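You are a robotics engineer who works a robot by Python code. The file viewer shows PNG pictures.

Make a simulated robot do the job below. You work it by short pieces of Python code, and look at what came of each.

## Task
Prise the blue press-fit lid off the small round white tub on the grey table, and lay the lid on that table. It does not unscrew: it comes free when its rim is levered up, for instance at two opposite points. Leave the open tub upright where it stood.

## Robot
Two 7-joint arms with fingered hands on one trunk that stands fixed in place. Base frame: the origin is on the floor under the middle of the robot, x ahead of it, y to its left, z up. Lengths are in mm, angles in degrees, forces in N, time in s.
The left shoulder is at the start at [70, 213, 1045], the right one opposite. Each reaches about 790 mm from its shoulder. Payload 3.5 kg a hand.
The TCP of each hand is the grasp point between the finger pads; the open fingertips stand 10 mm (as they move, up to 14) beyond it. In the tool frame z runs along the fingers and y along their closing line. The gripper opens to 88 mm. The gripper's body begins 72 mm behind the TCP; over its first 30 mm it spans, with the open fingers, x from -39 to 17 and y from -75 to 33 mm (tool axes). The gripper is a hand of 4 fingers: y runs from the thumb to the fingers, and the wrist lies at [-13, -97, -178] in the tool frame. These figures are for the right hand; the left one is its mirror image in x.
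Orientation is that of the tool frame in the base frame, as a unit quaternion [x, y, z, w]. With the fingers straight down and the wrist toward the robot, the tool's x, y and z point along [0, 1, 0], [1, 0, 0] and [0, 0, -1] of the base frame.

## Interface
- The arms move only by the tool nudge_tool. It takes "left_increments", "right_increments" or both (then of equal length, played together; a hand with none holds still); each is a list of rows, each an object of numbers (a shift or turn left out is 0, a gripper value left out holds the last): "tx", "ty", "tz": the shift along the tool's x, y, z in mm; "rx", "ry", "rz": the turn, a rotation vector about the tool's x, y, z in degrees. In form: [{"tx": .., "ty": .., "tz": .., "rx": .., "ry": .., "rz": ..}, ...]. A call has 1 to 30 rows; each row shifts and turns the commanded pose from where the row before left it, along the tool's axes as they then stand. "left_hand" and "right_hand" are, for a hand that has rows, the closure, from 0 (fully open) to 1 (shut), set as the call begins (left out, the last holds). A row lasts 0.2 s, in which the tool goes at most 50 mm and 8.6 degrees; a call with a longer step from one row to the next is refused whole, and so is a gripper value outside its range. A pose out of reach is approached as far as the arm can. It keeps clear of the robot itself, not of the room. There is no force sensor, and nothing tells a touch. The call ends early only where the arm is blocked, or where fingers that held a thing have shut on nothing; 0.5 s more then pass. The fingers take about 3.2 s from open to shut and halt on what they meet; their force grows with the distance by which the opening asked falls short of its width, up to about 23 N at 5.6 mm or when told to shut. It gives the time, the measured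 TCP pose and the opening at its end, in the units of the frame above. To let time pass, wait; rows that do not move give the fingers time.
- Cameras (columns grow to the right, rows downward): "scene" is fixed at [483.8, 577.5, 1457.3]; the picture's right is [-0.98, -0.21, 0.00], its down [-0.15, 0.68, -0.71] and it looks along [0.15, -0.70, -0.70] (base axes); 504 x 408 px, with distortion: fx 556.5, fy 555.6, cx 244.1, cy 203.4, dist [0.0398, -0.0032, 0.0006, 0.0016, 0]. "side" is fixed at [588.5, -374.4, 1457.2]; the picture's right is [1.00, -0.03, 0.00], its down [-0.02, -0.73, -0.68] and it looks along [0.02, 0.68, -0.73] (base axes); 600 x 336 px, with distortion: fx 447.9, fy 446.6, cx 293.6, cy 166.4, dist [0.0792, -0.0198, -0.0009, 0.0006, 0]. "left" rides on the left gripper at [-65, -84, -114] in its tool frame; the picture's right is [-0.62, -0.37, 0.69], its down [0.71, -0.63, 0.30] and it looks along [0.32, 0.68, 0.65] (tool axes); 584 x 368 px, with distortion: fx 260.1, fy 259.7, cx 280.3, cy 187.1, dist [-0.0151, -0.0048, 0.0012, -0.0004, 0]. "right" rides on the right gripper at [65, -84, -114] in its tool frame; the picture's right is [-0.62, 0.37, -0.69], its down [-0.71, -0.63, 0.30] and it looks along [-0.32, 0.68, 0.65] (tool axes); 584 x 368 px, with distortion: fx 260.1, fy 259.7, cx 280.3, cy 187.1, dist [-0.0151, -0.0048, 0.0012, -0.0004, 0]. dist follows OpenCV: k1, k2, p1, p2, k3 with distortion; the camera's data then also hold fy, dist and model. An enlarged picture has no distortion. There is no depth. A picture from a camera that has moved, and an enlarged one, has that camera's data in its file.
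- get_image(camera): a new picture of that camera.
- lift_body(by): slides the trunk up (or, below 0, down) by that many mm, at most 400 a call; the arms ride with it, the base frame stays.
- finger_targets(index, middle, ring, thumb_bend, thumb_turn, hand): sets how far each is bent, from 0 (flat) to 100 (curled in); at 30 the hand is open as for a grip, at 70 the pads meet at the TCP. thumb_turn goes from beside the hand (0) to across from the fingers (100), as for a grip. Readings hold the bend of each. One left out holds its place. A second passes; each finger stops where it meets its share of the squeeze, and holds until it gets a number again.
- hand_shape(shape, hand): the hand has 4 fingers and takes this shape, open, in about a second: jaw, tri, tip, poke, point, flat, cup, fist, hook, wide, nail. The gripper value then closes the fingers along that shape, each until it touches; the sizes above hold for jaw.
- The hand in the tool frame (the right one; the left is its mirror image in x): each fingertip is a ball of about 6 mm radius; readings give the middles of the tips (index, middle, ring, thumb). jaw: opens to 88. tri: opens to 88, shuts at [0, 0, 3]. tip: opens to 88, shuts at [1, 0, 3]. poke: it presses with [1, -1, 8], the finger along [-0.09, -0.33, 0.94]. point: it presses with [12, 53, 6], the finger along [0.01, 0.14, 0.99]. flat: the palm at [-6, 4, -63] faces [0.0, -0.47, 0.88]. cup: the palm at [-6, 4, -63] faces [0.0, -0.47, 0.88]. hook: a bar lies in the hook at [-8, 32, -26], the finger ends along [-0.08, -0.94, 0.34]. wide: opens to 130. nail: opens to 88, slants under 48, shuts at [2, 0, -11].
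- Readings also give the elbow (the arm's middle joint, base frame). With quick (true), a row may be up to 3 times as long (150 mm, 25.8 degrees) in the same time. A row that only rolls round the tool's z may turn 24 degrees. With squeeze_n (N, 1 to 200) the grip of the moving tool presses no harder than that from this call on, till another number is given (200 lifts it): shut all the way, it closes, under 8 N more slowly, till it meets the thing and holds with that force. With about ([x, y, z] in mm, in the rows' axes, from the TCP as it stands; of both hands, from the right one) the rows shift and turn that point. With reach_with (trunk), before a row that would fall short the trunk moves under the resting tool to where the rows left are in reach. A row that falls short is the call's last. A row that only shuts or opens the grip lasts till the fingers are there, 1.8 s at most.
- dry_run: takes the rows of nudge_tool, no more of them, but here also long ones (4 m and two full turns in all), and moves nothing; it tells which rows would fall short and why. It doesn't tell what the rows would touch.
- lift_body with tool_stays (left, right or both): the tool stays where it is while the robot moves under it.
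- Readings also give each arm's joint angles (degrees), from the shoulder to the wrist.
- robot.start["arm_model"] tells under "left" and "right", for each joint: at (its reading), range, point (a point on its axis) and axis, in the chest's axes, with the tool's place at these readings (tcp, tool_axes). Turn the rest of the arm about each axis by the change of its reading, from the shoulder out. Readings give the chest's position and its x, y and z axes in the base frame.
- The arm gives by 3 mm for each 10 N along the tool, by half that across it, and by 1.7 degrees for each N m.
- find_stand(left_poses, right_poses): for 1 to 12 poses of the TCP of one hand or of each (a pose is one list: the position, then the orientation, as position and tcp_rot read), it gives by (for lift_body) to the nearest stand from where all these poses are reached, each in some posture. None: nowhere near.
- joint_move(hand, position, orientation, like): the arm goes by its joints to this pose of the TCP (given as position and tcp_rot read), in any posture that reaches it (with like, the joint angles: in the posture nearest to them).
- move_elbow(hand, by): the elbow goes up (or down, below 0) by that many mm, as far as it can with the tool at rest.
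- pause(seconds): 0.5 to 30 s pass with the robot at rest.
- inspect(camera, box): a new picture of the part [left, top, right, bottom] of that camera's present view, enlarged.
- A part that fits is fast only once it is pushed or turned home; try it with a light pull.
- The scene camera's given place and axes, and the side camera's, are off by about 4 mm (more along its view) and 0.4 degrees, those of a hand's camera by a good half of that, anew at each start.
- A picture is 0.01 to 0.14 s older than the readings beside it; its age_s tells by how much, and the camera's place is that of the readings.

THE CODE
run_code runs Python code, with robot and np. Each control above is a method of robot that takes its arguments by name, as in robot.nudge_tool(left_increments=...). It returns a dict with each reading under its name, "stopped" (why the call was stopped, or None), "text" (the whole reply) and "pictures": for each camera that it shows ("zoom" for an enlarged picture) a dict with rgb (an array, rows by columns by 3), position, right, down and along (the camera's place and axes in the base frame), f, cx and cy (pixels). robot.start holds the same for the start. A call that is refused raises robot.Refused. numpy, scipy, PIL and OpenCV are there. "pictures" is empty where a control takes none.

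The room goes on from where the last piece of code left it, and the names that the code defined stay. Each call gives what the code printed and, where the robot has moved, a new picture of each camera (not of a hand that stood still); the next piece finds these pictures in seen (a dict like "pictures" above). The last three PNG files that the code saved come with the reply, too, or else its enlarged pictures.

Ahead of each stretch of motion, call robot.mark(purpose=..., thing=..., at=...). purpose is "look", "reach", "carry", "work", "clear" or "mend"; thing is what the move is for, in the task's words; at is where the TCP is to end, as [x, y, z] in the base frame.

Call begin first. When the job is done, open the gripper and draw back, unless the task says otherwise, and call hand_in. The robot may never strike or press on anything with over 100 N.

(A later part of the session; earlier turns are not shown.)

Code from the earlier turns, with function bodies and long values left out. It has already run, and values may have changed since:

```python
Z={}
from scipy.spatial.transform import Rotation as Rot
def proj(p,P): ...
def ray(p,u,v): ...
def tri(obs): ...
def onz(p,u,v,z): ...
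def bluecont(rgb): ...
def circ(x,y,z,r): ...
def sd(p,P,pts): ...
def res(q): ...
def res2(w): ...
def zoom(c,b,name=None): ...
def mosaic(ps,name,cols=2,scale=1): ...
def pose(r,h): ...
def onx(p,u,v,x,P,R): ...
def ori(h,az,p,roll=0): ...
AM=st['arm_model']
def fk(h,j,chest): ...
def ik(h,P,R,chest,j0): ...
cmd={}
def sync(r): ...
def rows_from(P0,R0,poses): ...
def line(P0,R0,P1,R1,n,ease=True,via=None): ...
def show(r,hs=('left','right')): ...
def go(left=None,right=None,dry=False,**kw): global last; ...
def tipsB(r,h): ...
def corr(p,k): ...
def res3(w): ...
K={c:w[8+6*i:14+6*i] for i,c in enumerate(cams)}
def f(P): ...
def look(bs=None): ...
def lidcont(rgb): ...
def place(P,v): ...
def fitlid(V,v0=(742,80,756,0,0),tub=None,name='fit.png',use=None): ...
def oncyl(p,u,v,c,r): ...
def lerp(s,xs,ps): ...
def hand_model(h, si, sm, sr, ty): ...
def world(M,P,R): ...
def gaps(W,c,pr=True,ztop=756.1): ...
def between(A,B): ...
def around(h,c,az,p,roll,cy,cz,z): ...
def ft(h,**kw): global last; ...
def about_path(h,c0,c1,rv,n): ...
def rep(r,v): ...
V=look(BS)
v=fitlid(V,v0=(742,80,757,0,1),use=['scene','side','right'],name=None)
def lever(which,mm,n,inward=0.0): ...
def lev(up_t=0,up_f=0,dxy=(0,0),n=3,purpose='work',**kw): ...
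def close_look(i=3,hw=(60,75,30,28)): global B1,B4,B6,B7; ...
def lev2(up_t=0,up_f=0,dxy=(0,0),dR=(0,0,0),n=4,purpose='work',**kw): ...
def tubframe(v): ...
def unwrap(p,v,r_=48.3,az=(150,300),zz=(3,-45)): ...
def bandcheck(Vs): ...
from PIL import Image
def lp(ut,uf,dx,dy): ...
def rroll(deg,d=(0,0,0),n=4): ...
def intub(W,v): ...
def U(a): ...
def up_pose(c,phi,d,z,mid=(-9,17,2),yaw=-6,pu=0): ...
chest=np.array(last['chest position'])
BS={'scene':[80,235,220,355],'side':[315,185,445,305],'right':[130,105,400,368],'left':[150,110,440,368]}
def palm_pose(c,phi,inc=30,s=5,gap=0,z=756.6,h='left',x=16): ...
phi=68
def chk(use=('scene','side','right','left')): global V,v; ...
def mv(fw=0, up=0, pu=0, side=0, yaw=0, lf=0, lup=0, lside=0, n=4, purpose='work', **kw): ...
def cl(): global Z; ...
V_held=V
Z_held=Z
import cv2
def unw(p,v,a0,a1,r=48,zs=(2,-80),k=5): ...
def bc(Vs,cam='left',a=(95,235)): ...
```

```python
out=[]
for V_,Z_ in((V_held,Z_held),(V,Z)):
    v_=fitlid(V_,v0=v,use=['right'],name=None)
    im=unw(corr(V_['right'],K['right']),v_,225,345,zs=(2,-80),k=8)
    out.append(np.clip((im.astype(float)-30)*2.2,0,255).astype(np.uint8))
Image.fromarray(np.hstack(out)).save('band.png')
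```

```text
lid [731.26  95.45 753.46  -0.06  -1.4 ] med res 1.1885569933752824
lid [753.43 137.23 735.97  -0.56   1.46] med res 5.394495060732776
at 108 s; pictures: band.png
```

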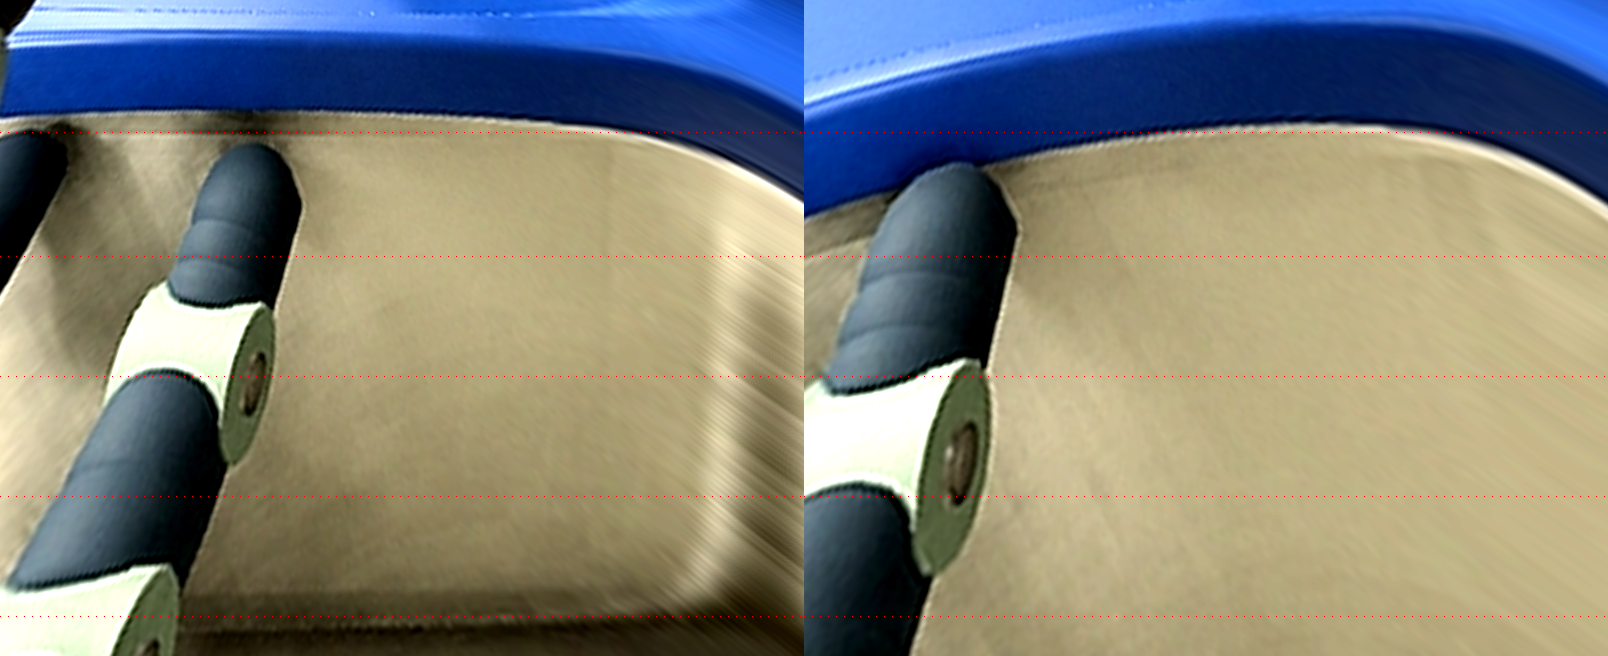

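```python
off=np.array([0.2,1.2,0,0.3,-0.5])
out=[]
for V_,Z_ in((V_held,Z_held),(V,Z)):
    v_=fitlid(V_,v0=v,use=['left'],name=None)+off
    p=corr(Z_[0],K['right'])
    im=unw(p,v_,225,300,zs=(2,-30),k=14)
    out.append(np.clip((im.astype(float)-30)*2.4,0,255).astype(np.uint8))
    X=place(np.array([51.9*U(280)+[0,0,-9.]]),v_)[0];d=Rot.from_rotvec(np.radians([v_[3],v_[4],0])).inv().apply(p['position']-X)
    print('hidden by the overhang',3.6*d[2]/(d@U(280)))
Image.fromarray(np.hstack(out)).save('band.png')
```

```text
lid [731.08  93.08 753.89  -0.59  -0.09] med res 0.4001867623507796
Traceback (most recent call last):
  File "code89", line 6, in <module>
    im=unw(p,v_,225,300,zs=(2,-30),k=14)
  File "code87", line 8, in unw
    for z_ in(-14.6,-30,-45,-60,-75): im[int((zs[0]-z_)*k),::8]=(255,0,0)
                                      ~~^^^^^^^^^^^^^^^^^^^^^^^
IndexError: index 448 is out of bounds for axis 0 with size 448
at 108 s; pictures: none, as the robot has not moved
```

```python
def unw(p,v,a0,a1,r=48,zs=(2,-80),k=5):
    az=np.radians(np.linspace(a0,a1,int((a1-a0)*np.pi/180*r*k)));zz=np.linspace(zs[0],zs[1],int((zs[0]-zs[1])*k))
    A,Zz=np.meshgrid(az,zz);rr=np.interp(Zz,[-76,-14],[44.2,48.2])
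    X=Rot.from_rotvec(np.radians([v[3],v[4],0])).apply(np.c_[(rr*np.cos(A)).ravel(),(rr*np.sin(A)).ravel(),Zz.ravel()])+v[:3]
    u=proj(p,X).astype(np.float32);im=cv2.remap(p['rgb'],u[:,0].reshape(A.shape),u[:,1].reshape(A.shape),cv2.INTER_CUBIC)
    for z_ in(-10,-20,-30,-45,-60,-75):
        if z_>zs[1]: im[int((zs[0]-z_)*k),::8]=(255,0,0)
    return im
def bc2(pairs):
    out=[]
    for V_,Z_ in pairs:
        v_=fitlid(V_,v0=v,use=['left'],name=None)+off
        p=corr(Z_[0],K['right'])
        im=unw(p,v_,225,295,zs=(2,-30),k=13)
        out.append(np.clip((im.astype(float)-30)*2.4,0,255).astype(np.uint8))
        X=place(np.array([51.9*U(280)+[0,0,-9.]]),v_)[0];d=Rot.from_rotvec(np.radians([v_[3],v_[4],0])).inv().apply(p['position']-X)
        print('hidden by the overhang',3.6*d[2]/(d@U(280)))
    Image.fromarray(np.hstack(out)).save('band.png')
bc2([(V_held,Z_held),(V,Z)])
```

```text
lid [731.08  93.08 753.89  -0.59  -0.09] med res 0.4001867623507796
hidden by the overhang 2.4821723833765255
lid [737.07  92.81 757.53  -5.54  -2.22] med res 0.39302578903384994
hidden by the overhang 2.014043347766286
at 108 s; pictures: band.png
```

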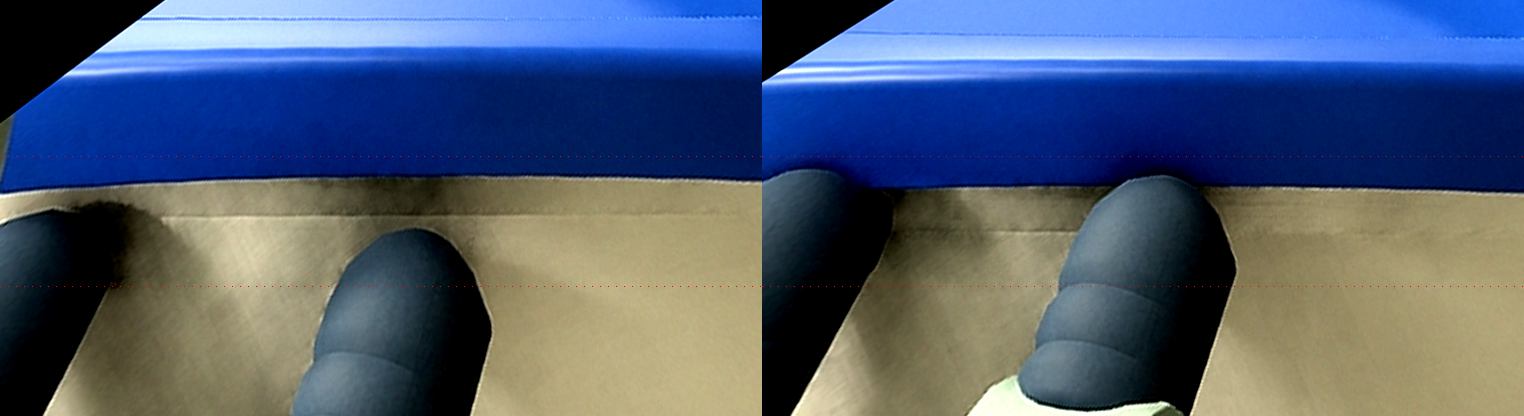

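```python
ft('right',index=72,ring=72)
chk(('scene','left'));cl();bc2([(V_held,Z_held),(V,Z)])
```

```text
t 109.3 stopped None
left [744.5  75.8 743.4] err [ 3.59 14.33  7.67] [ 0.87 -0.6   0.49] w 81.0 bend [1.0, 0.0, 0.0, 32.0, 0.0] j [103.3, 9.9, 5.9, 40.8, -46.8, 0.2, 34.9]
  tips tool [[-9.9, 80.0, -21.4], [9.4, 89.1, -15.2], [27.0, 81.9, -20.0], [-34.4, 48.1, -38.5]]
  tips base [[816.5, 94.0, 781.3], [830.1, 98.3, 764.2], [825.7, 110.6, 749.5], [778.2, 95.6, 802.2]]
right [723.1  36.8 762.8] err [ -1.4  -15.01  -6.6 ] [-2.47  1.26 -0.51] w 44.5 bend [71.0, 24.0, 66.0, 37.0, 95.0] j [98.3, 7.7, 86.9, 39.4, 43.8, -25.7, 78.0]
  tips tool [[4.7, 4.9, 2.5], [-6.0, 59.2, 3.7], [-24.9, 11.5, -0.5], [5.3, -54.0, 0.4]]
  tips base [[728.4, 36.4, 757.9], [719.4, 42.5, 703.6], [701.5, 49.3, 751.4], [728.3, 34.9, 816.8]]
lid [736.28  94.71 760.41  -7.89   1.29] med res 0.6036770209955078
right tub frame [(57.9, 262, -10.6), (46.8, 250, -63.7), (55.8, 232, -15.7), (67.5, 263, 47.5)]
left tub frame [(80.0, 357, 21.7), (93.8, 2, 5.5), (91.2, 11, -7.4), (41.6, 353, 42.1)]
lid [731.08  93.08 753.89  -0.59  -0.09] med res 0.40018696533184533
hidden by the overhang 2.4821724600958732
lid [736.81  94.27 759.81  -8.24   1.02] med res 0.39468513164061736
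hidden by the overhang 1.6863132050886476
at 112 s; pictures: scene, right, side, look.png, close.png, band.png
```

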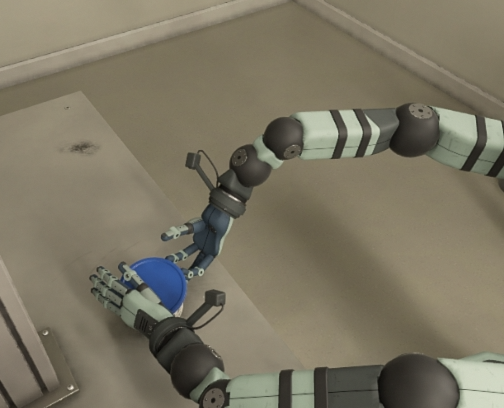

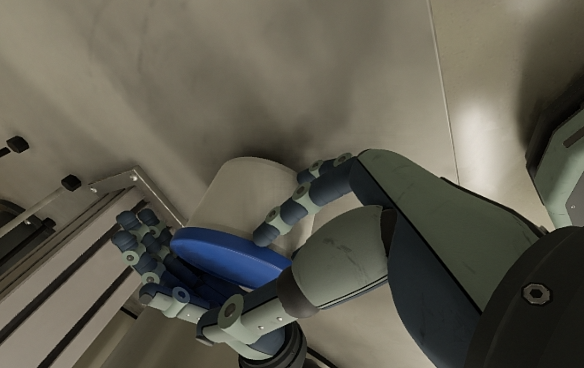

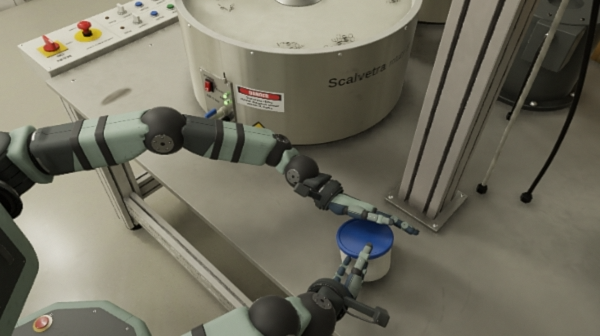

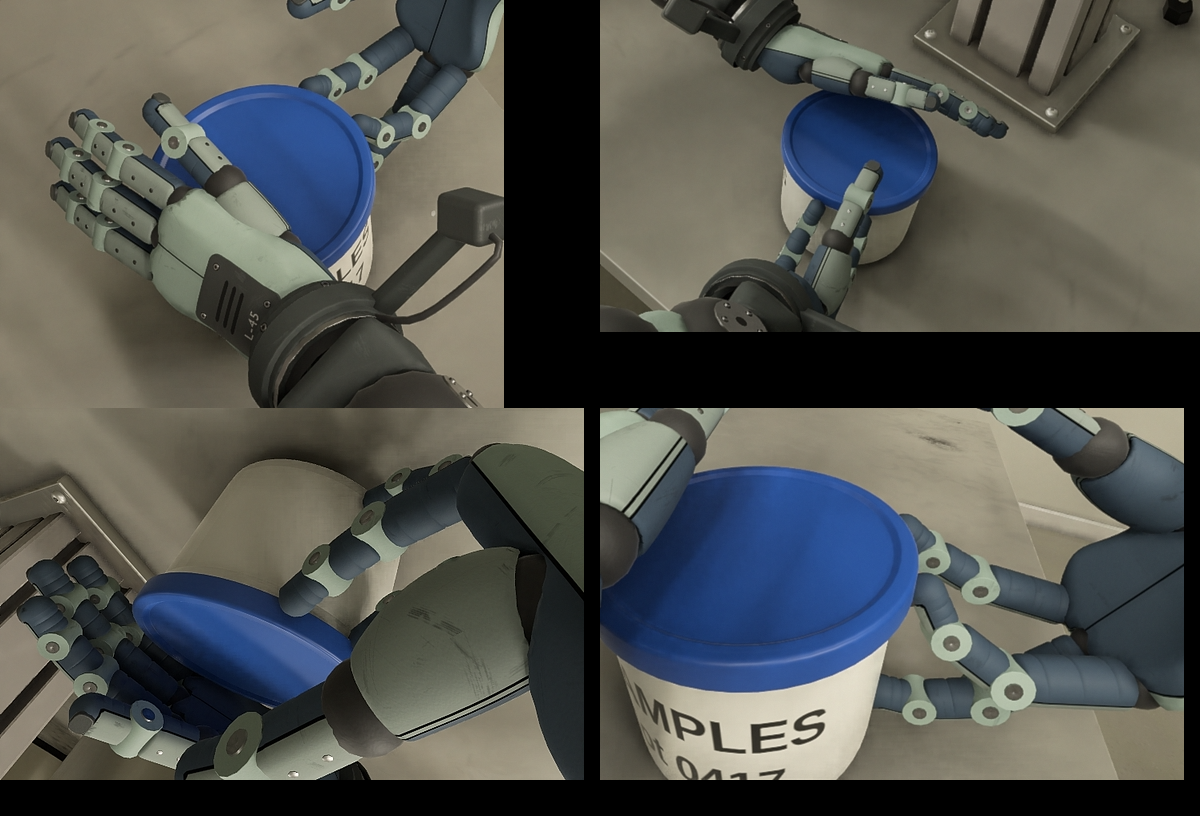

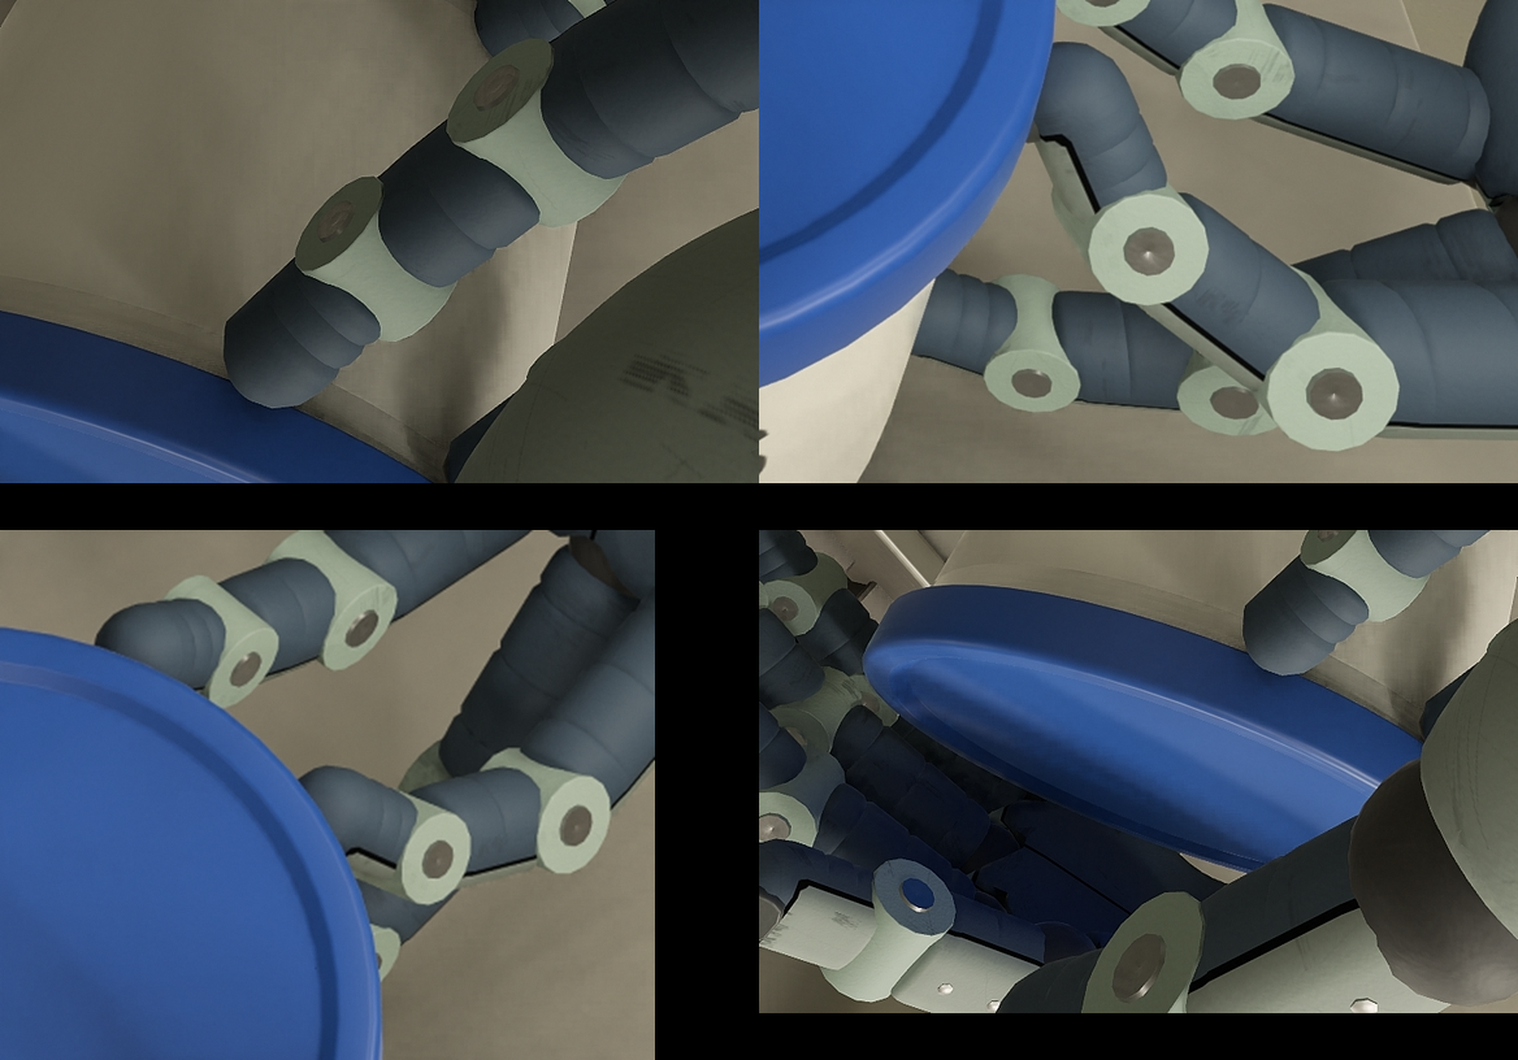

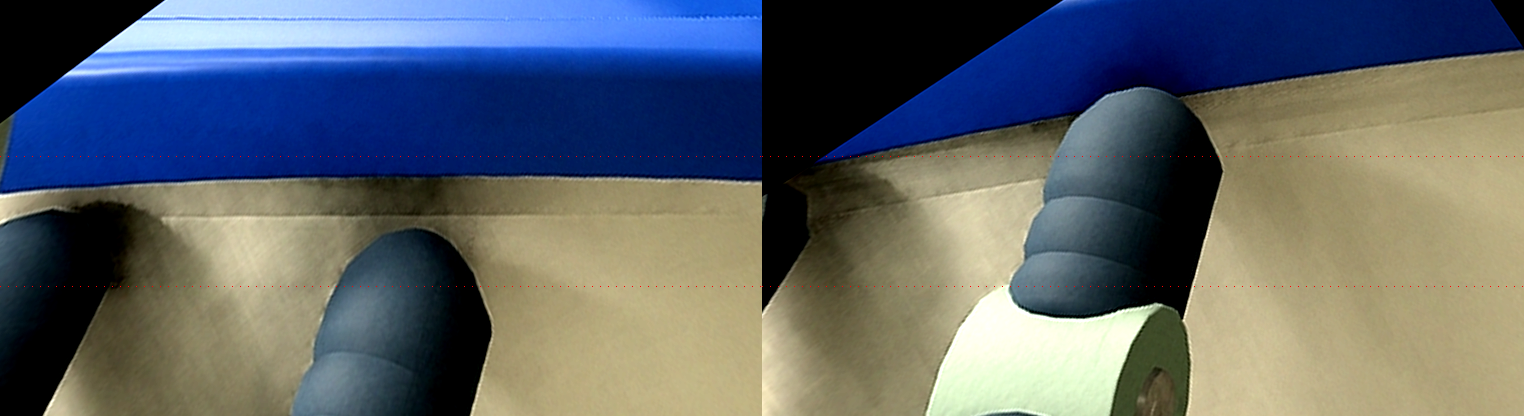

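```python
last=robot.pause(seconds=0.5);show(last)
V=look(BS);cl()
v=fitlid(V,v0=v,use=['scene','left'],name=None);tubframe(v);bc([V_held,V])
```

```text
t 112.6 stopped None
left [743.5  73.  743.1] err [ 2.59 11.53  7.37] [ 0.87 -0.6   0.49] w 81.0 bend [1.0, 0.0, 0.0, 32.0, 0.0] j [103.5, 9.8, 5.8, 41.1, -46.7, 0.4, 34.8]
  tips tool [[-9.8, 81.2, -20.7], [9.4, 89.1, -15.2], [27.0, 81.9, -20.0], [-34.4, 48.1, -38.5]]
  tips base [[816.8, 90.7, 780.9], [829.1, 95.5, 763.9], [824.7, 107.8, 749.2], [777.2, 92.8, 801.9]]
right [723.5  37.2 761.1] err [ -1.   -14.61  -8.3 ] [-2.64  1.23 -0.59] w 40.3 bend [72.0, 20.0, 71.0, 37.0, 95.0] j [98.4, 7.6, 86.8, 39.4, 43.9, -25.4, 78.1]
  tips tool [[4.8, 1.2, 2.0], [-12.6, 63.5, 0.1], [-26.5, 6.1, -1.6], [5.3, -54.0, 0.4]]
  tips base [[728.6, 36.4, 759.9], [712.3, 43.0, 697.6], [700.0, 49.6, 755.0], [728.7, 35.5, 815.1]]
lid [736.73  94.91 759.34  -8.68   2.09] med res 0.5940782765371032
right tub frame [(58.5, 262, -8.5), (47.6, 242, -69.5), (57.2, 230, -12.1), (67.8, 262, 45.9)]
left tub frame [(79.8, 355, 22.9), (92.2, 360, 7.1), (89.3, 9, -5.7), (40.2, 348, 42.8)]
lid [731.08  93.08 753.89  -0.59  -0.09] med res 0.4001868820301817
lid [736.77  94.97 759.32  -8.59   2.03] med res 0.39509438424917714
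at 113 s; pictures: scene, right, side, look.png, close.png, band.png
```

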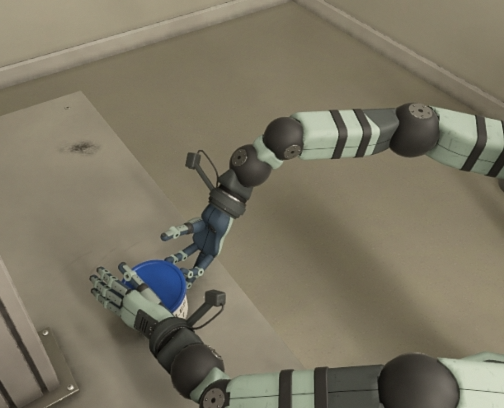

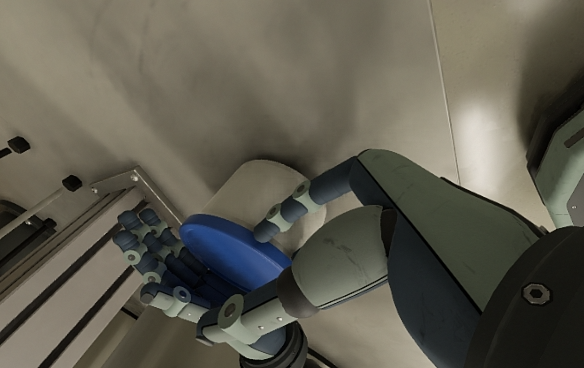

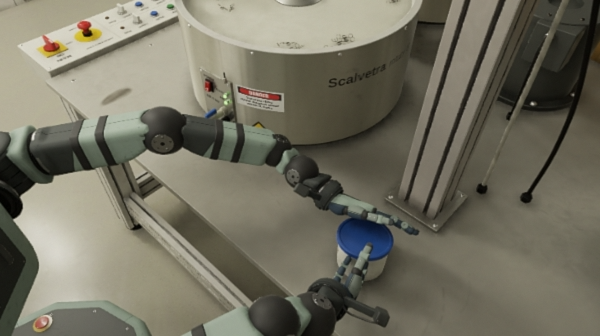

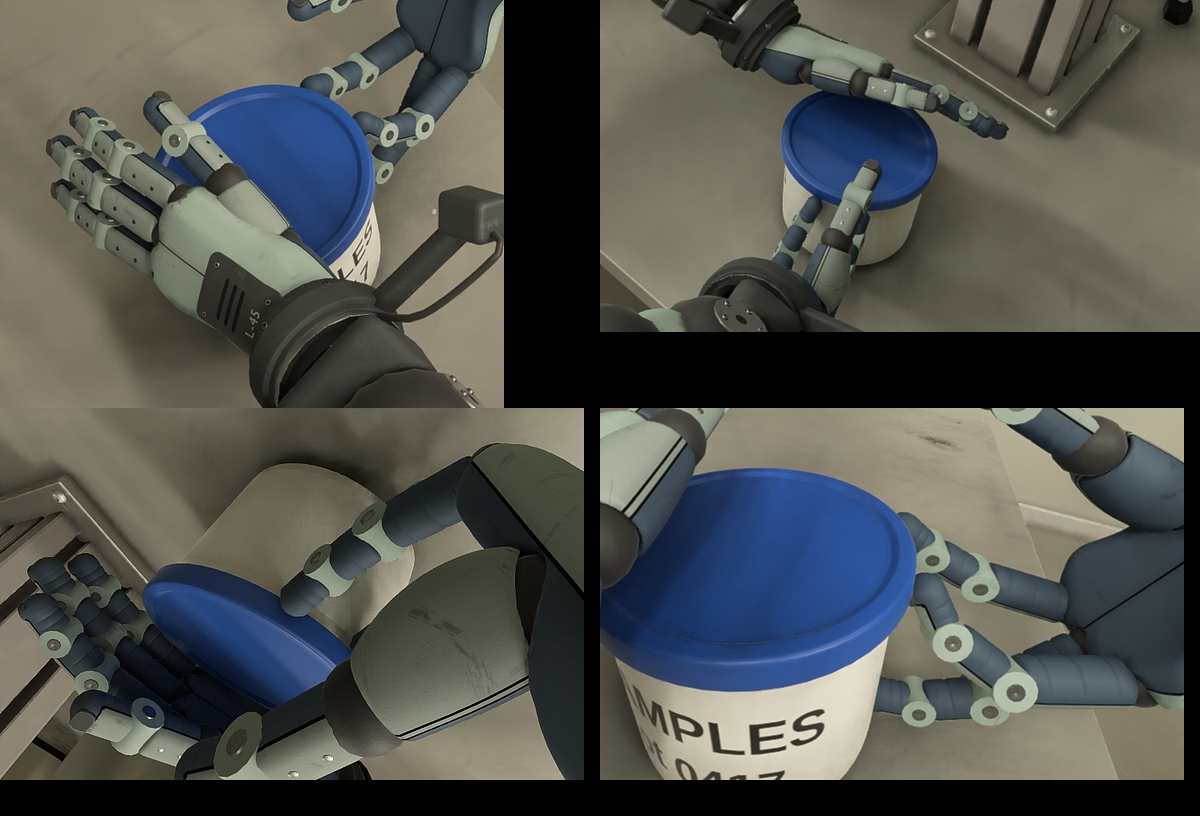

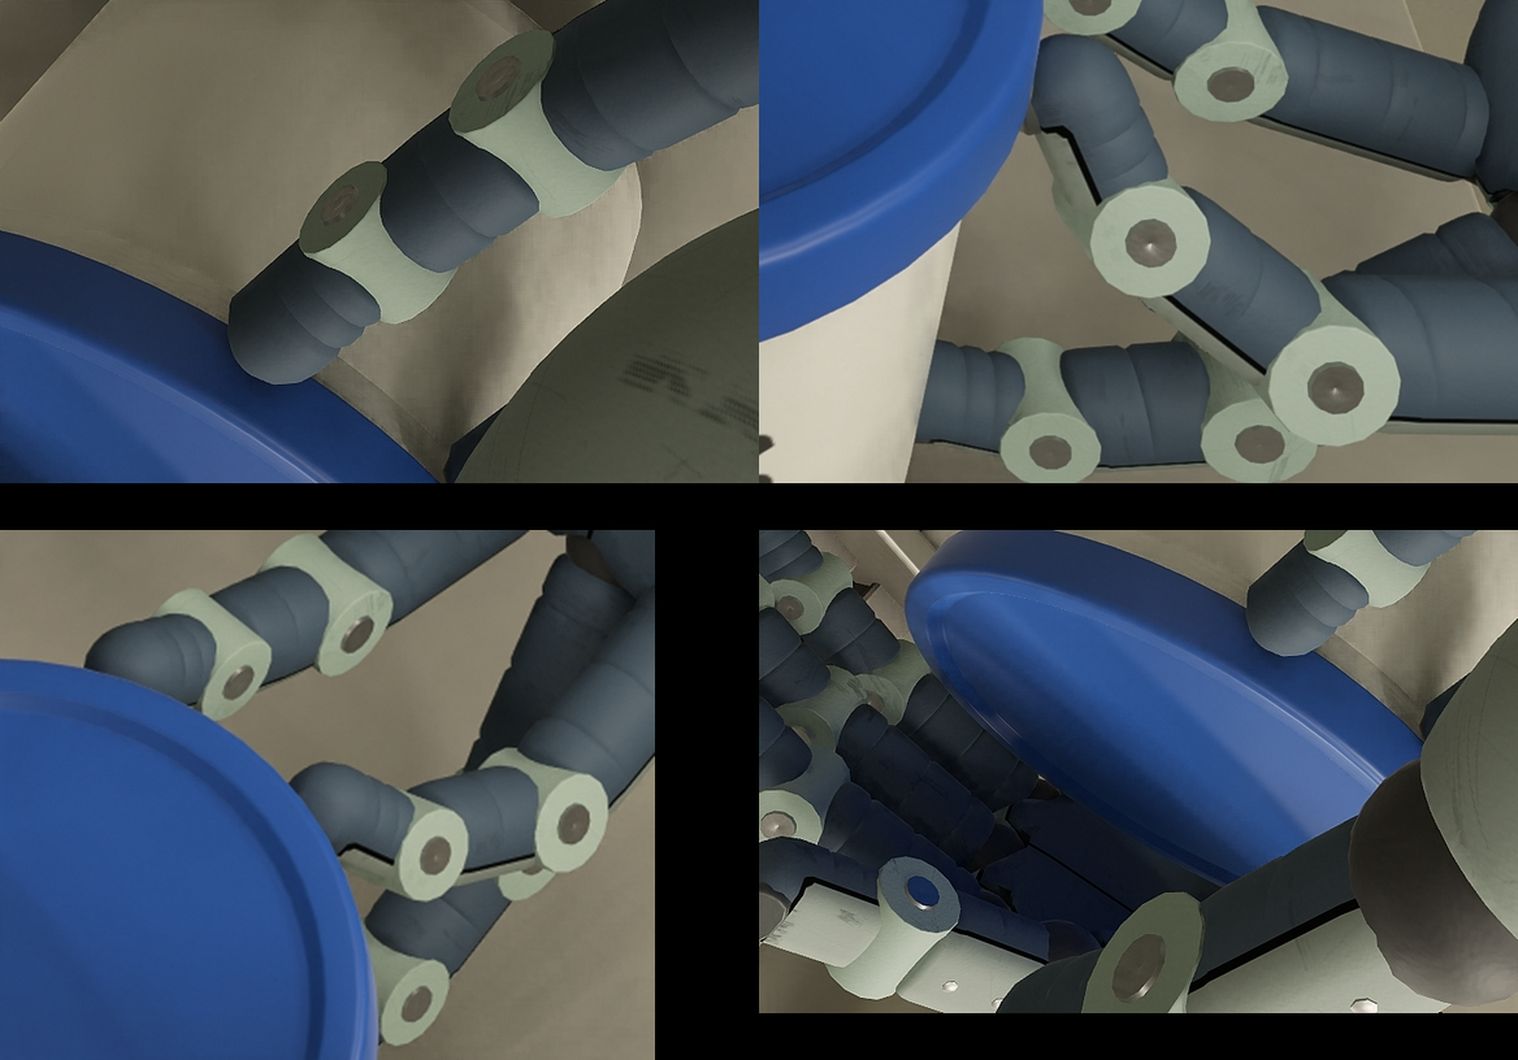

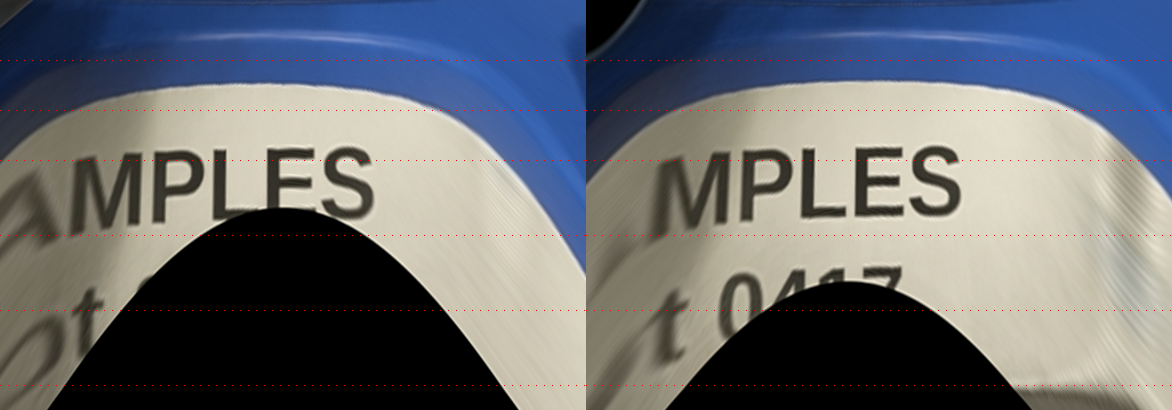

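```python
def jac(h,j):
    p0,r0,_=fk(h,j,chest);J=np.zeros((6,7))
    for i in range(7):
        jj=np.array(j,float);jj[i]+=0.01;p,r,_=fk(h,jj,chest)
        J[:3,i]=(p-p0)/1000/np.radians(.01);J[3:,i]=Rot.from_matrix(r@r0.T).as_rotvec()/np.radians(.01)
    return J
np.set_printoptions(precision=2,suppress=True,linewidth=160)
J0=jac('right',AM['right']['at']);print(J0)
for h in('left','right'):
    print(h,last[h+'_joint angles']);print(jac(h,last[h+'_joint angles']))
for kb,ks in((600,600),(700,200),(1000,100),(1500,60)):
    Kq=np.array([kb]*4+[ks]*3,float);C=J0@np.diag(1/Kq)@J0.T
    print(kb,ks,np.diag(C)[:3]*1000,np.degrees(np.diag(C)[3:]))
```

```text
[[ 0.02  0.03 -0.03 -0.24 -0.07  0.17  0.01]
 [ 0.   -0.24  0.35  0.08 -0.25 -0.07  0.03]
 [ 0.47  0.05  0.24 -0.25 -0.05  0.09  0.01]
 [ 0.    0.83  0.5  -0.52 -0.61 -0.26  0.61]
 [-1.   -0.   -0.46  0.52  0.33 -0.94  0.  ]
 [ 0.   -0.56  0.74  0.68 -0.72 -0.2  -0.8 ]]
left [103.5, 9.8, 5.8, 41.1, -46.7, 0.4, 34.8]
[[ 0.1   0.13 -0.02 -0.16  0.17  0.1   0.  ]
 [ 0.    0.63 -0.25 -0.07  0.18  0.03 -0.01]
 [ 0.67  0.03  0.25 -0.35 -0.12  0.17  0.03]
 [ 0.   -0.24 -0.96 -0.14  0.44 -0.55 -0.71]
 [-1.    0.   -0.17  0.98  0.19 -0.72  0.67]
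 [ 0.    0.97 -0.23 -0.14  0.88  0.43  0.21]]
right [98.4, 7.6, 86.8, 39.4, 43.9, -25.4, 78.1]
[[ 0.08  0.25 -0.03 -0.26 -0.1   0.15  0.02]
 [ 0.   -0.63  0.17  0.34 -0.09 -0.13 -0.02]
 [ 0.65  0.04  0.33 -0.06 -0.22 -0.03 -0.01]
 [ 0.    0.15  0.98 -0.14 -0.51 -0.48  0.42]
 [-1.   -0.   -0.13  0.06  0.85 -0.4   0.67]
 [ 0.   -0.99  0.15  0.99 -0.12 -0.78 -0.61]]
600 600 [0.16 0.43 0.59] [0.19 0.24 0.24]
700 200 [0.25 0.61 0.54] [0.33 0.41 0.45]
1000 100 [0.4  0.85 0.45] [0.53 0.66 0.76]
1500 60 [0.6  1.23 0.41] [0.82 1.01 1.19]
at 113 s; pictures: none, as the robot has not moved
```

```python
c=np.array([734.,84.])
P0,R0=cmd['right'];PR,RR=up_pose(c,phi,52+14,737.5,yaw=-8,pu=3)
pr=line(P0,R0,PR,RR,9,via=P0-14*U(phi)+[0,0,-14]);pr+=pr[-1:]*3
P0,R0=cmd['left'];P1=P0+12*U(phi)+[0,0,5]
PL,RL=around('left',c,-82,16,0,0,52,745)
pl=line(P0,R0,P1,R0,5,ease=False)+line(P1,R0,PL,RL,7)
robot.mark(purpose='mend',thing='white tub',at=PL.tolist())
go(pl,pr)
last=robot.hand_shape(shape='wide',hand='left')
ft('right',index=60,middle=23,ring=60)
v=np.r_[c,755,0,0];chk(('scene','left'))
```

```text
t 115.7 stopped None
left [727.3 139.5 745.3] err [0.54 4.01 0.3 ] [ 0.02 -0.09  0.09] w 81.0 bend [1.0, 0.0, 0.0, 32.0, 0.0] j [104.5, 19.6, 9.3, 46.5, -51.0, -5.2, 45.3]
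  tips tool [[-9.8, 81.2, -20.7], [9.4, 89.1, -15.2], [27.7, 82.1, -19.9], [-34.4, 48.1, -38.5]]
  tips base [[805.2, 167.9, 760.6], [813.1, 169.1, 740.6], [804.8, 177.6, 724.3], [771.0, 173.5, 789.1]]
right [716.3  16.3 755.2] err [0.67 0.49 0.83] [ 0.07 -0.14  0.06] w 37.5 bend [73.0, 23.0, 75.0, 37.0, 95.0] j [95.0, 15.8, 90.6, 49.4, 40.6, -23.0, 76.4]
  tips tool [[4.5, -2.1, 0.1], [-9.3, 60.4, 0.8], [-23.0, -2.9, -7.5], [5.3, -54.0, 0.4]]
  tips base [[720.2, 14.0, 757.3], [710.4, 24.4, 694.9], [692.5, 21.2, 757.7], [719.6, 11.5, 809.1]]
t 117.9 stopped None
left [727.  139.7 745. ] err [0.24 4.21 0.  ] [-0.02 -0.15  0.03] w 129.5 bend [13.0, 15.0, 12.0, 0.0, 100.0] j [104.6, 19.6, 9.2, 46.7, -51.0, -5.1, 45.2]
  tips tool [[-4.3, 70.0, -12.3], [8.7, 70.9, -11.2], [22.8, 71.2, -14.0], [-1.0, -70.0, -12.8]]
  tips base [[794.8, 160.0, 752.7], [795.4, 162.6, 739.9], [794.8, 169.2, 727.1], [656.0, 141.8, 749.3]]
right [716.4  16.3 755.1] err [0.77 0.49 0.73] [ 0.01 -0.04  0.  ] w 55.8 bend [61.0, 23.0, 60.0, 37.0, 95.0] j [95.0, 15.8, 90.6, 49.4, 40.6, -23.0, 76.4]
  tips tool [[4.1, 15.5, 3.3], [-9.3, 60.4, 0.8], [-23.3, 17.5, -0.1], [5.3, -54.0, 0.4]]
  tips base [[722.0, 17.8, 739.8], [710.4, 24.4, 694.8], [696.6, 28.7, 737.6], [719.7, 11.5, 809.0]]
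lid [733.18  81.77 752.06  -0.44  -0.21] med res 0.5125737189319339
right tub frame [(64.9, 260, -12.6), (61.6, 248, -57.4), (64.5, 235, -14.4), (71.8, 260, 56.6)]
left tub frame [(99.6, 52, 0.5), (102.0, 53, -12.3), (106.9, 55, -25.0), (97.8, 142, -1.3)]
at 118 s; pictures: scene, right, left, side, look.png
```

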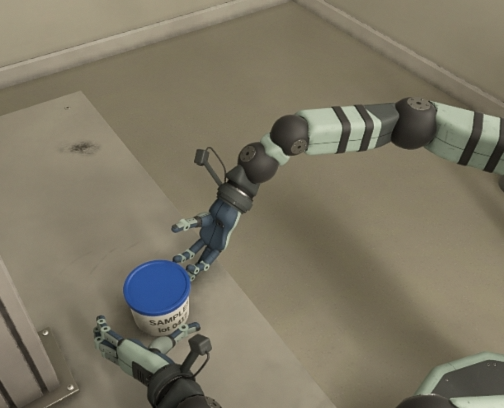

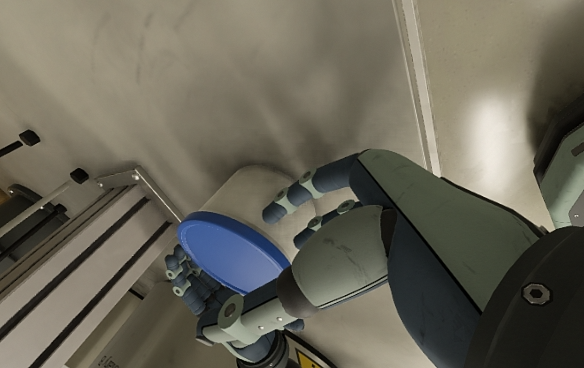

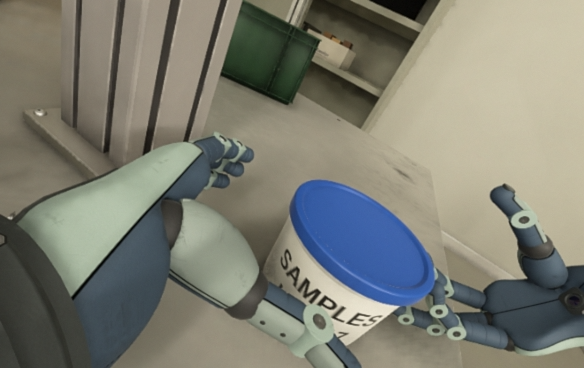

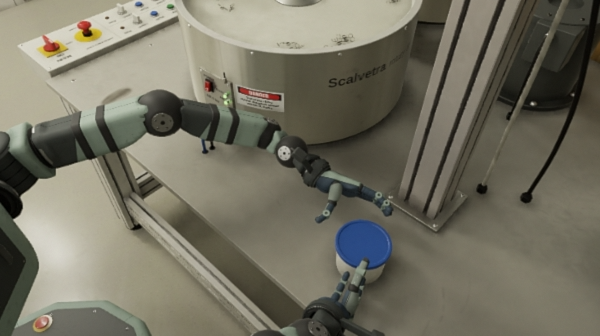

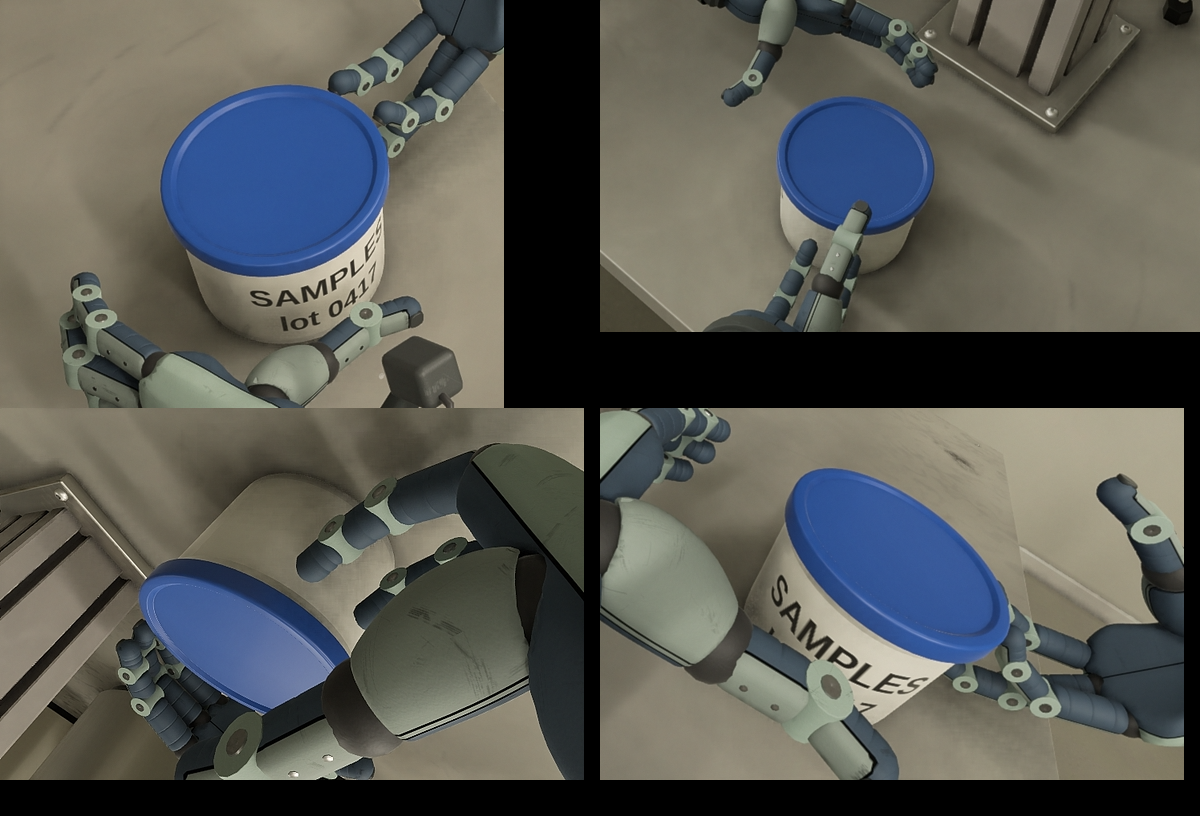

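```python
vv=fitlid(V,v0=v,use=['scene','side'],name=None)
c=np.array([733.3,82.8])
for args in((-84,14,-2,2,-3,717),(-84,12,-3,2,-2,720),(-84,16,-2,3,-4,715)):
    PL,RL=around('left',c,*args);print(args,PL,ik('left',PL,RL,chest,np.array(last['left_joint angles']))[0].round())
    gaps(world(hand_model('left',.3,.3,.3,-54),PL,RL),c,ztop=756.6)
```

```text
lid [732.24  84.48 756.09   0.07   0.95] med res 0.3939288585483539
(-84, 14, -2, 2, -3, 717) [731.62  79.61 717.  ] [ 96.  13.  15.  38. -48.  -6.  48.]
index   tub  -5.5 az   33 z  727 | lid   4.4 az   66 elev   61 | table  34.4
middle  tub   1.2 az    6 z  706 | lid  21.1 az   72 elev   59 | table  20.5
ring    tub   1.7 az   14 z  694 | lid  38.0 az   77 elev   65 | table   7.6
thumb   tub  -2.8 az  159 z  725 | lid  11.6 az  141 elev   81 | table  32.8
thenar  tub  -2.4 az  141 z  729 | lid   5.2 az  126 elev   55 | table  38.8
palm    tub   6.7 az   92 z  718 | lid  20.3 az   92 elev   65 | table  14.3
flange  tub  57.2 az  123 z  738 | lid  53.9 az  123 elev    6 | table  22.0
cam     tub  84.4 az  131 z  790 | lid  77.3 az  132 elev  -24 | table  81.5
(-84, 12, -3, 2, -2, 720) [731.52  80.6  720.  ] [ 95.  14.  16.  37. -49.  -7.  50.]
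index   tub  -4.8 az   32 z  728 | lid   4.8 az   65 elev   60 | table  36.4
middle  tub   0.9 az    7 z  708 | lid  21.5 az   72 elev   57 | table  22.4
ring    tub   1.2 az   14 z  696 | lid  38.0 az   76 elev   66 | table   9.3
thumb   tub  -2.5 az  160 z  728 | lid   9.7 az  140 elev   77 | table  36.7
thenar  tub  -1.6 az  140 z  731 | lid   4.8 az  126 elev   51 | table  40.3
palm    tub   7.7 az   93 z  719 | lid  20.3 az   93 elev   63 | table  14.8
flange  tub  58.6 az  122 z  738 | lid  55.3 az  122 elev    6 | table  21.5
cam     tub  86.5 az  129 z  790 | lid  79.5 az  130 elev  -23 | table  81.2
(-84, 16, -2, 3, -4, 715) [730.73  78.51 715.  ] [ 97.  13.  13.  39. -47.  -6.  48.]
index   tub  -6.9 az   36 z  727 | lid   3.4 az   71 elev   53 | table  32.4
middle  tub   0.3 az    5 z  705 | lid  20.1 az   72 elev   61 | table  18.6
ring    tub   0.8 az   14 z  692 | lid  37.2 az   78 elev   66 | table   5.9
thumb   tub  -2.4 az  159 z  725 | lid  12.1 az  143 elev   82 | table  30.8
thenar  tub  -2.7 az  143 z  728 | lid   4.8 az  128 elev   57 | table  38.6
palm    tub   5.5 az   93 z  719 | lid  19.4 az   93 elev   66 | table  14.8
flange  tub  55.9 az  123 z  740 | lid  52.5 az  123 elev    5 | table  24.5
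cam     tub  83.2 az  132 z  792 | lid  75.9 az  133 elev  -25 | table  83.8
at 118 s; pictures: none, as the robot has not moved
```

```python
phi=70
PL,RL=around('left',c,-84,12,-3,5,-2,719.5)
PR,RR=up_pose(c,phi,51,737.5,yaw=-8,pu=3)
robot.mark(purpose='reach',thing='white tub',at=PL.tolist())
go(line(*cmd['left'],PL,RL,8,via=[724,125,718]),line(*cmd['right'],PR,RR,8))
chk(('scene','side'))
```

```text
t 119.8 stopped None
left [729.8  82.7 721.3] err [1.26 2.41 1.8 ] [0.23 0.06 0.08] w 129.5 bend [13.0, 15.0, 12.0, 0.0, 100.0] j [98.1, 14.8, 14.7, 41.4, -49.0, -4.9, 48.3]
  tips tool [[-5.6, 70.1, -12.4], [8.7, 70.9, -11.2], [22.8, 71.2, -14.0], [-1.0, -70.0, -12.8]]
  tips base [[798.7, 101.0, 725.7], [798.5, 102.9, 711.4], [797.5, 108.5, 698.2], [659.2, 87.5, 728.7]]
right [722.7  28.1 755.4] err [ 0.25 -0.    1.03] [-0.27  0.22  0.24] w 56.0 bend [60.0, 23.0, 60.0, 37.0, 95.0] j [96.0, 10.2, 87.2, 39.9, 40.1, -29.6, 74.7]
  tips tool [[5.1, 16.9, 2.5], [-9.3, 60.4, 0.8], [-23.3, 17.5, -0.1], [5.3, -54.0, 0.4]]
  tips base [[728.7, 28.6, 738.6], [716.1, 35.6, 695.1], [702.4, 39.6, 737.9], [726.5, 23.7, 809.4]]
lid [732.1   85.56 756.71   0.53   0.62] med res 0.4881571078132828
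right tub frame [(57.2, 267, -17.6), (52.9, 253, -61.2), (54.9, 237, -18.4), (61.6, 265, 53.2)]
left tub frame [(68.4, 13, -31.0), (68.6, 14, -45.3), (69.3, 19, -58.5), (72.9, 179, -28.2)]
at 120 s; pictures: scene, right, left, side, look.png
```

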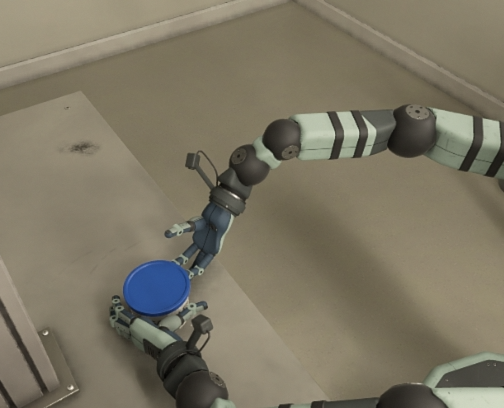

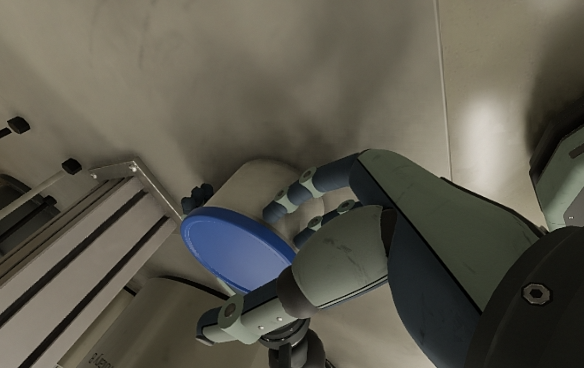

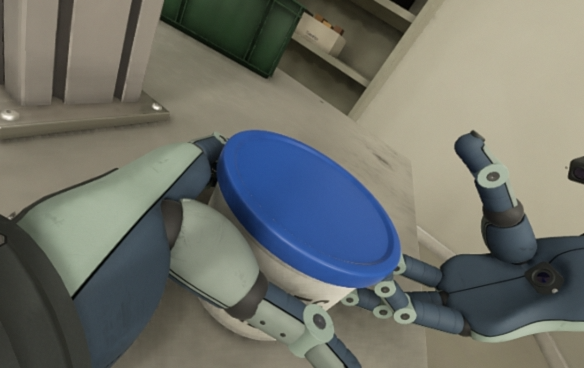

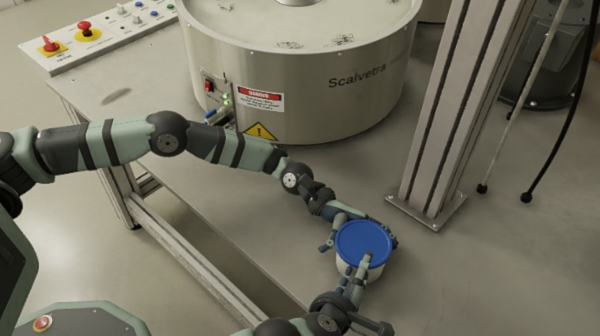

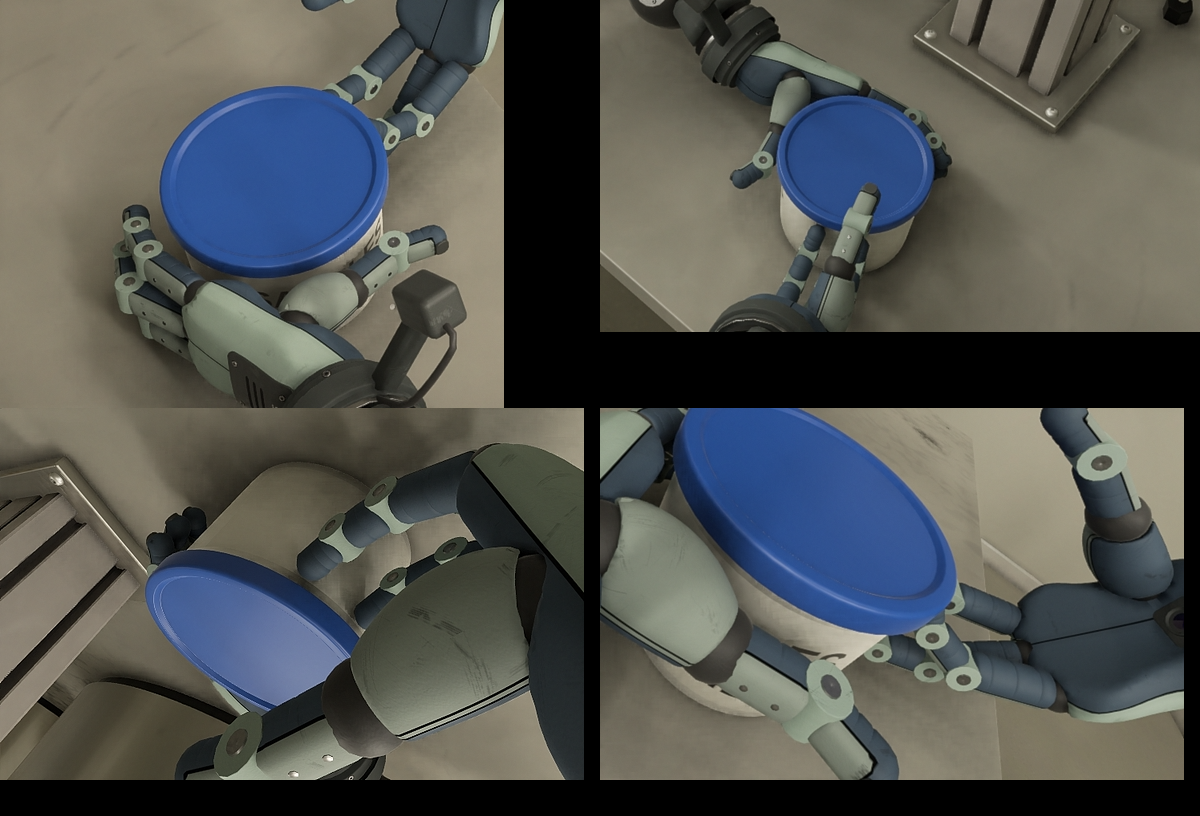

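```python
BS['left']=[180,110,480,368]
mv(fw=10,up=0,side=-1.5,pu=1,lf=7,lup=-1,n=7,left_hand=1,squeeze_n=200)
chk(('scene','side'))
```

```text
t 121.7 stopped None
left [728.2  80.  720.9] err [2.06 6.29 2.4 ] [ 0.19 -0.04  0.48] w 108.1 bend [20.0, 26.0, 25.0, 1.0, 100.0] j [99.3, 14.6, 14.1, 44.0, -48.5, -3.3, 47.5]
  tips tool [[-5.2, 62.8, -7.7], [9.5, 56.0, -0.4], [22.8, 57.6, -3.4], [-0.5, -55.5, -3.2]]
  tips base [[790.1, 93.5, 724.4], [783.0, 88.6, 708.8], [783.3, 94.5, 696.4], [672.8, 76.7, 724.9]]
right [722.9  33.8 754. ] err [-1.46 -3.93 -0.31] [-0.62  0.25  0.24] w 56.0 bend [60.0, 24.0, 61.0, 37.0, 95.0] j [95.5, 10.0, 87.6, 40.0, 39.4, -29.3, 74.7]
  tips tool [[5.1, 16.9, 2.5], [-6.2, 57.5, 0.8], [-22.3, 15.6, 0.2], [5.3, -54.0, 0.4]]
  tips base [[729.0, 34.5, 737.3], [719.3, 40.4, 696.7], [703.7, 45.2, 738.5], [726.4, 28.9, 807.9]]
lid [732.05  89.25 757.05   1.41   1.12] med res 0.45394082059167257
right tub frame [(55.3, 267, -18.5), (51.8, 256, -59.3), (52.7, 238, -17.8), (59.4, 264, 52.3)]
left tub frame [(58.5, 3, -32.1), (51.5, 358, -47.6), (52.1, 4, -60.2), (60.3, 193, -32.5)]
at 122 s; pictures: scene, right, left, side, look.png
```

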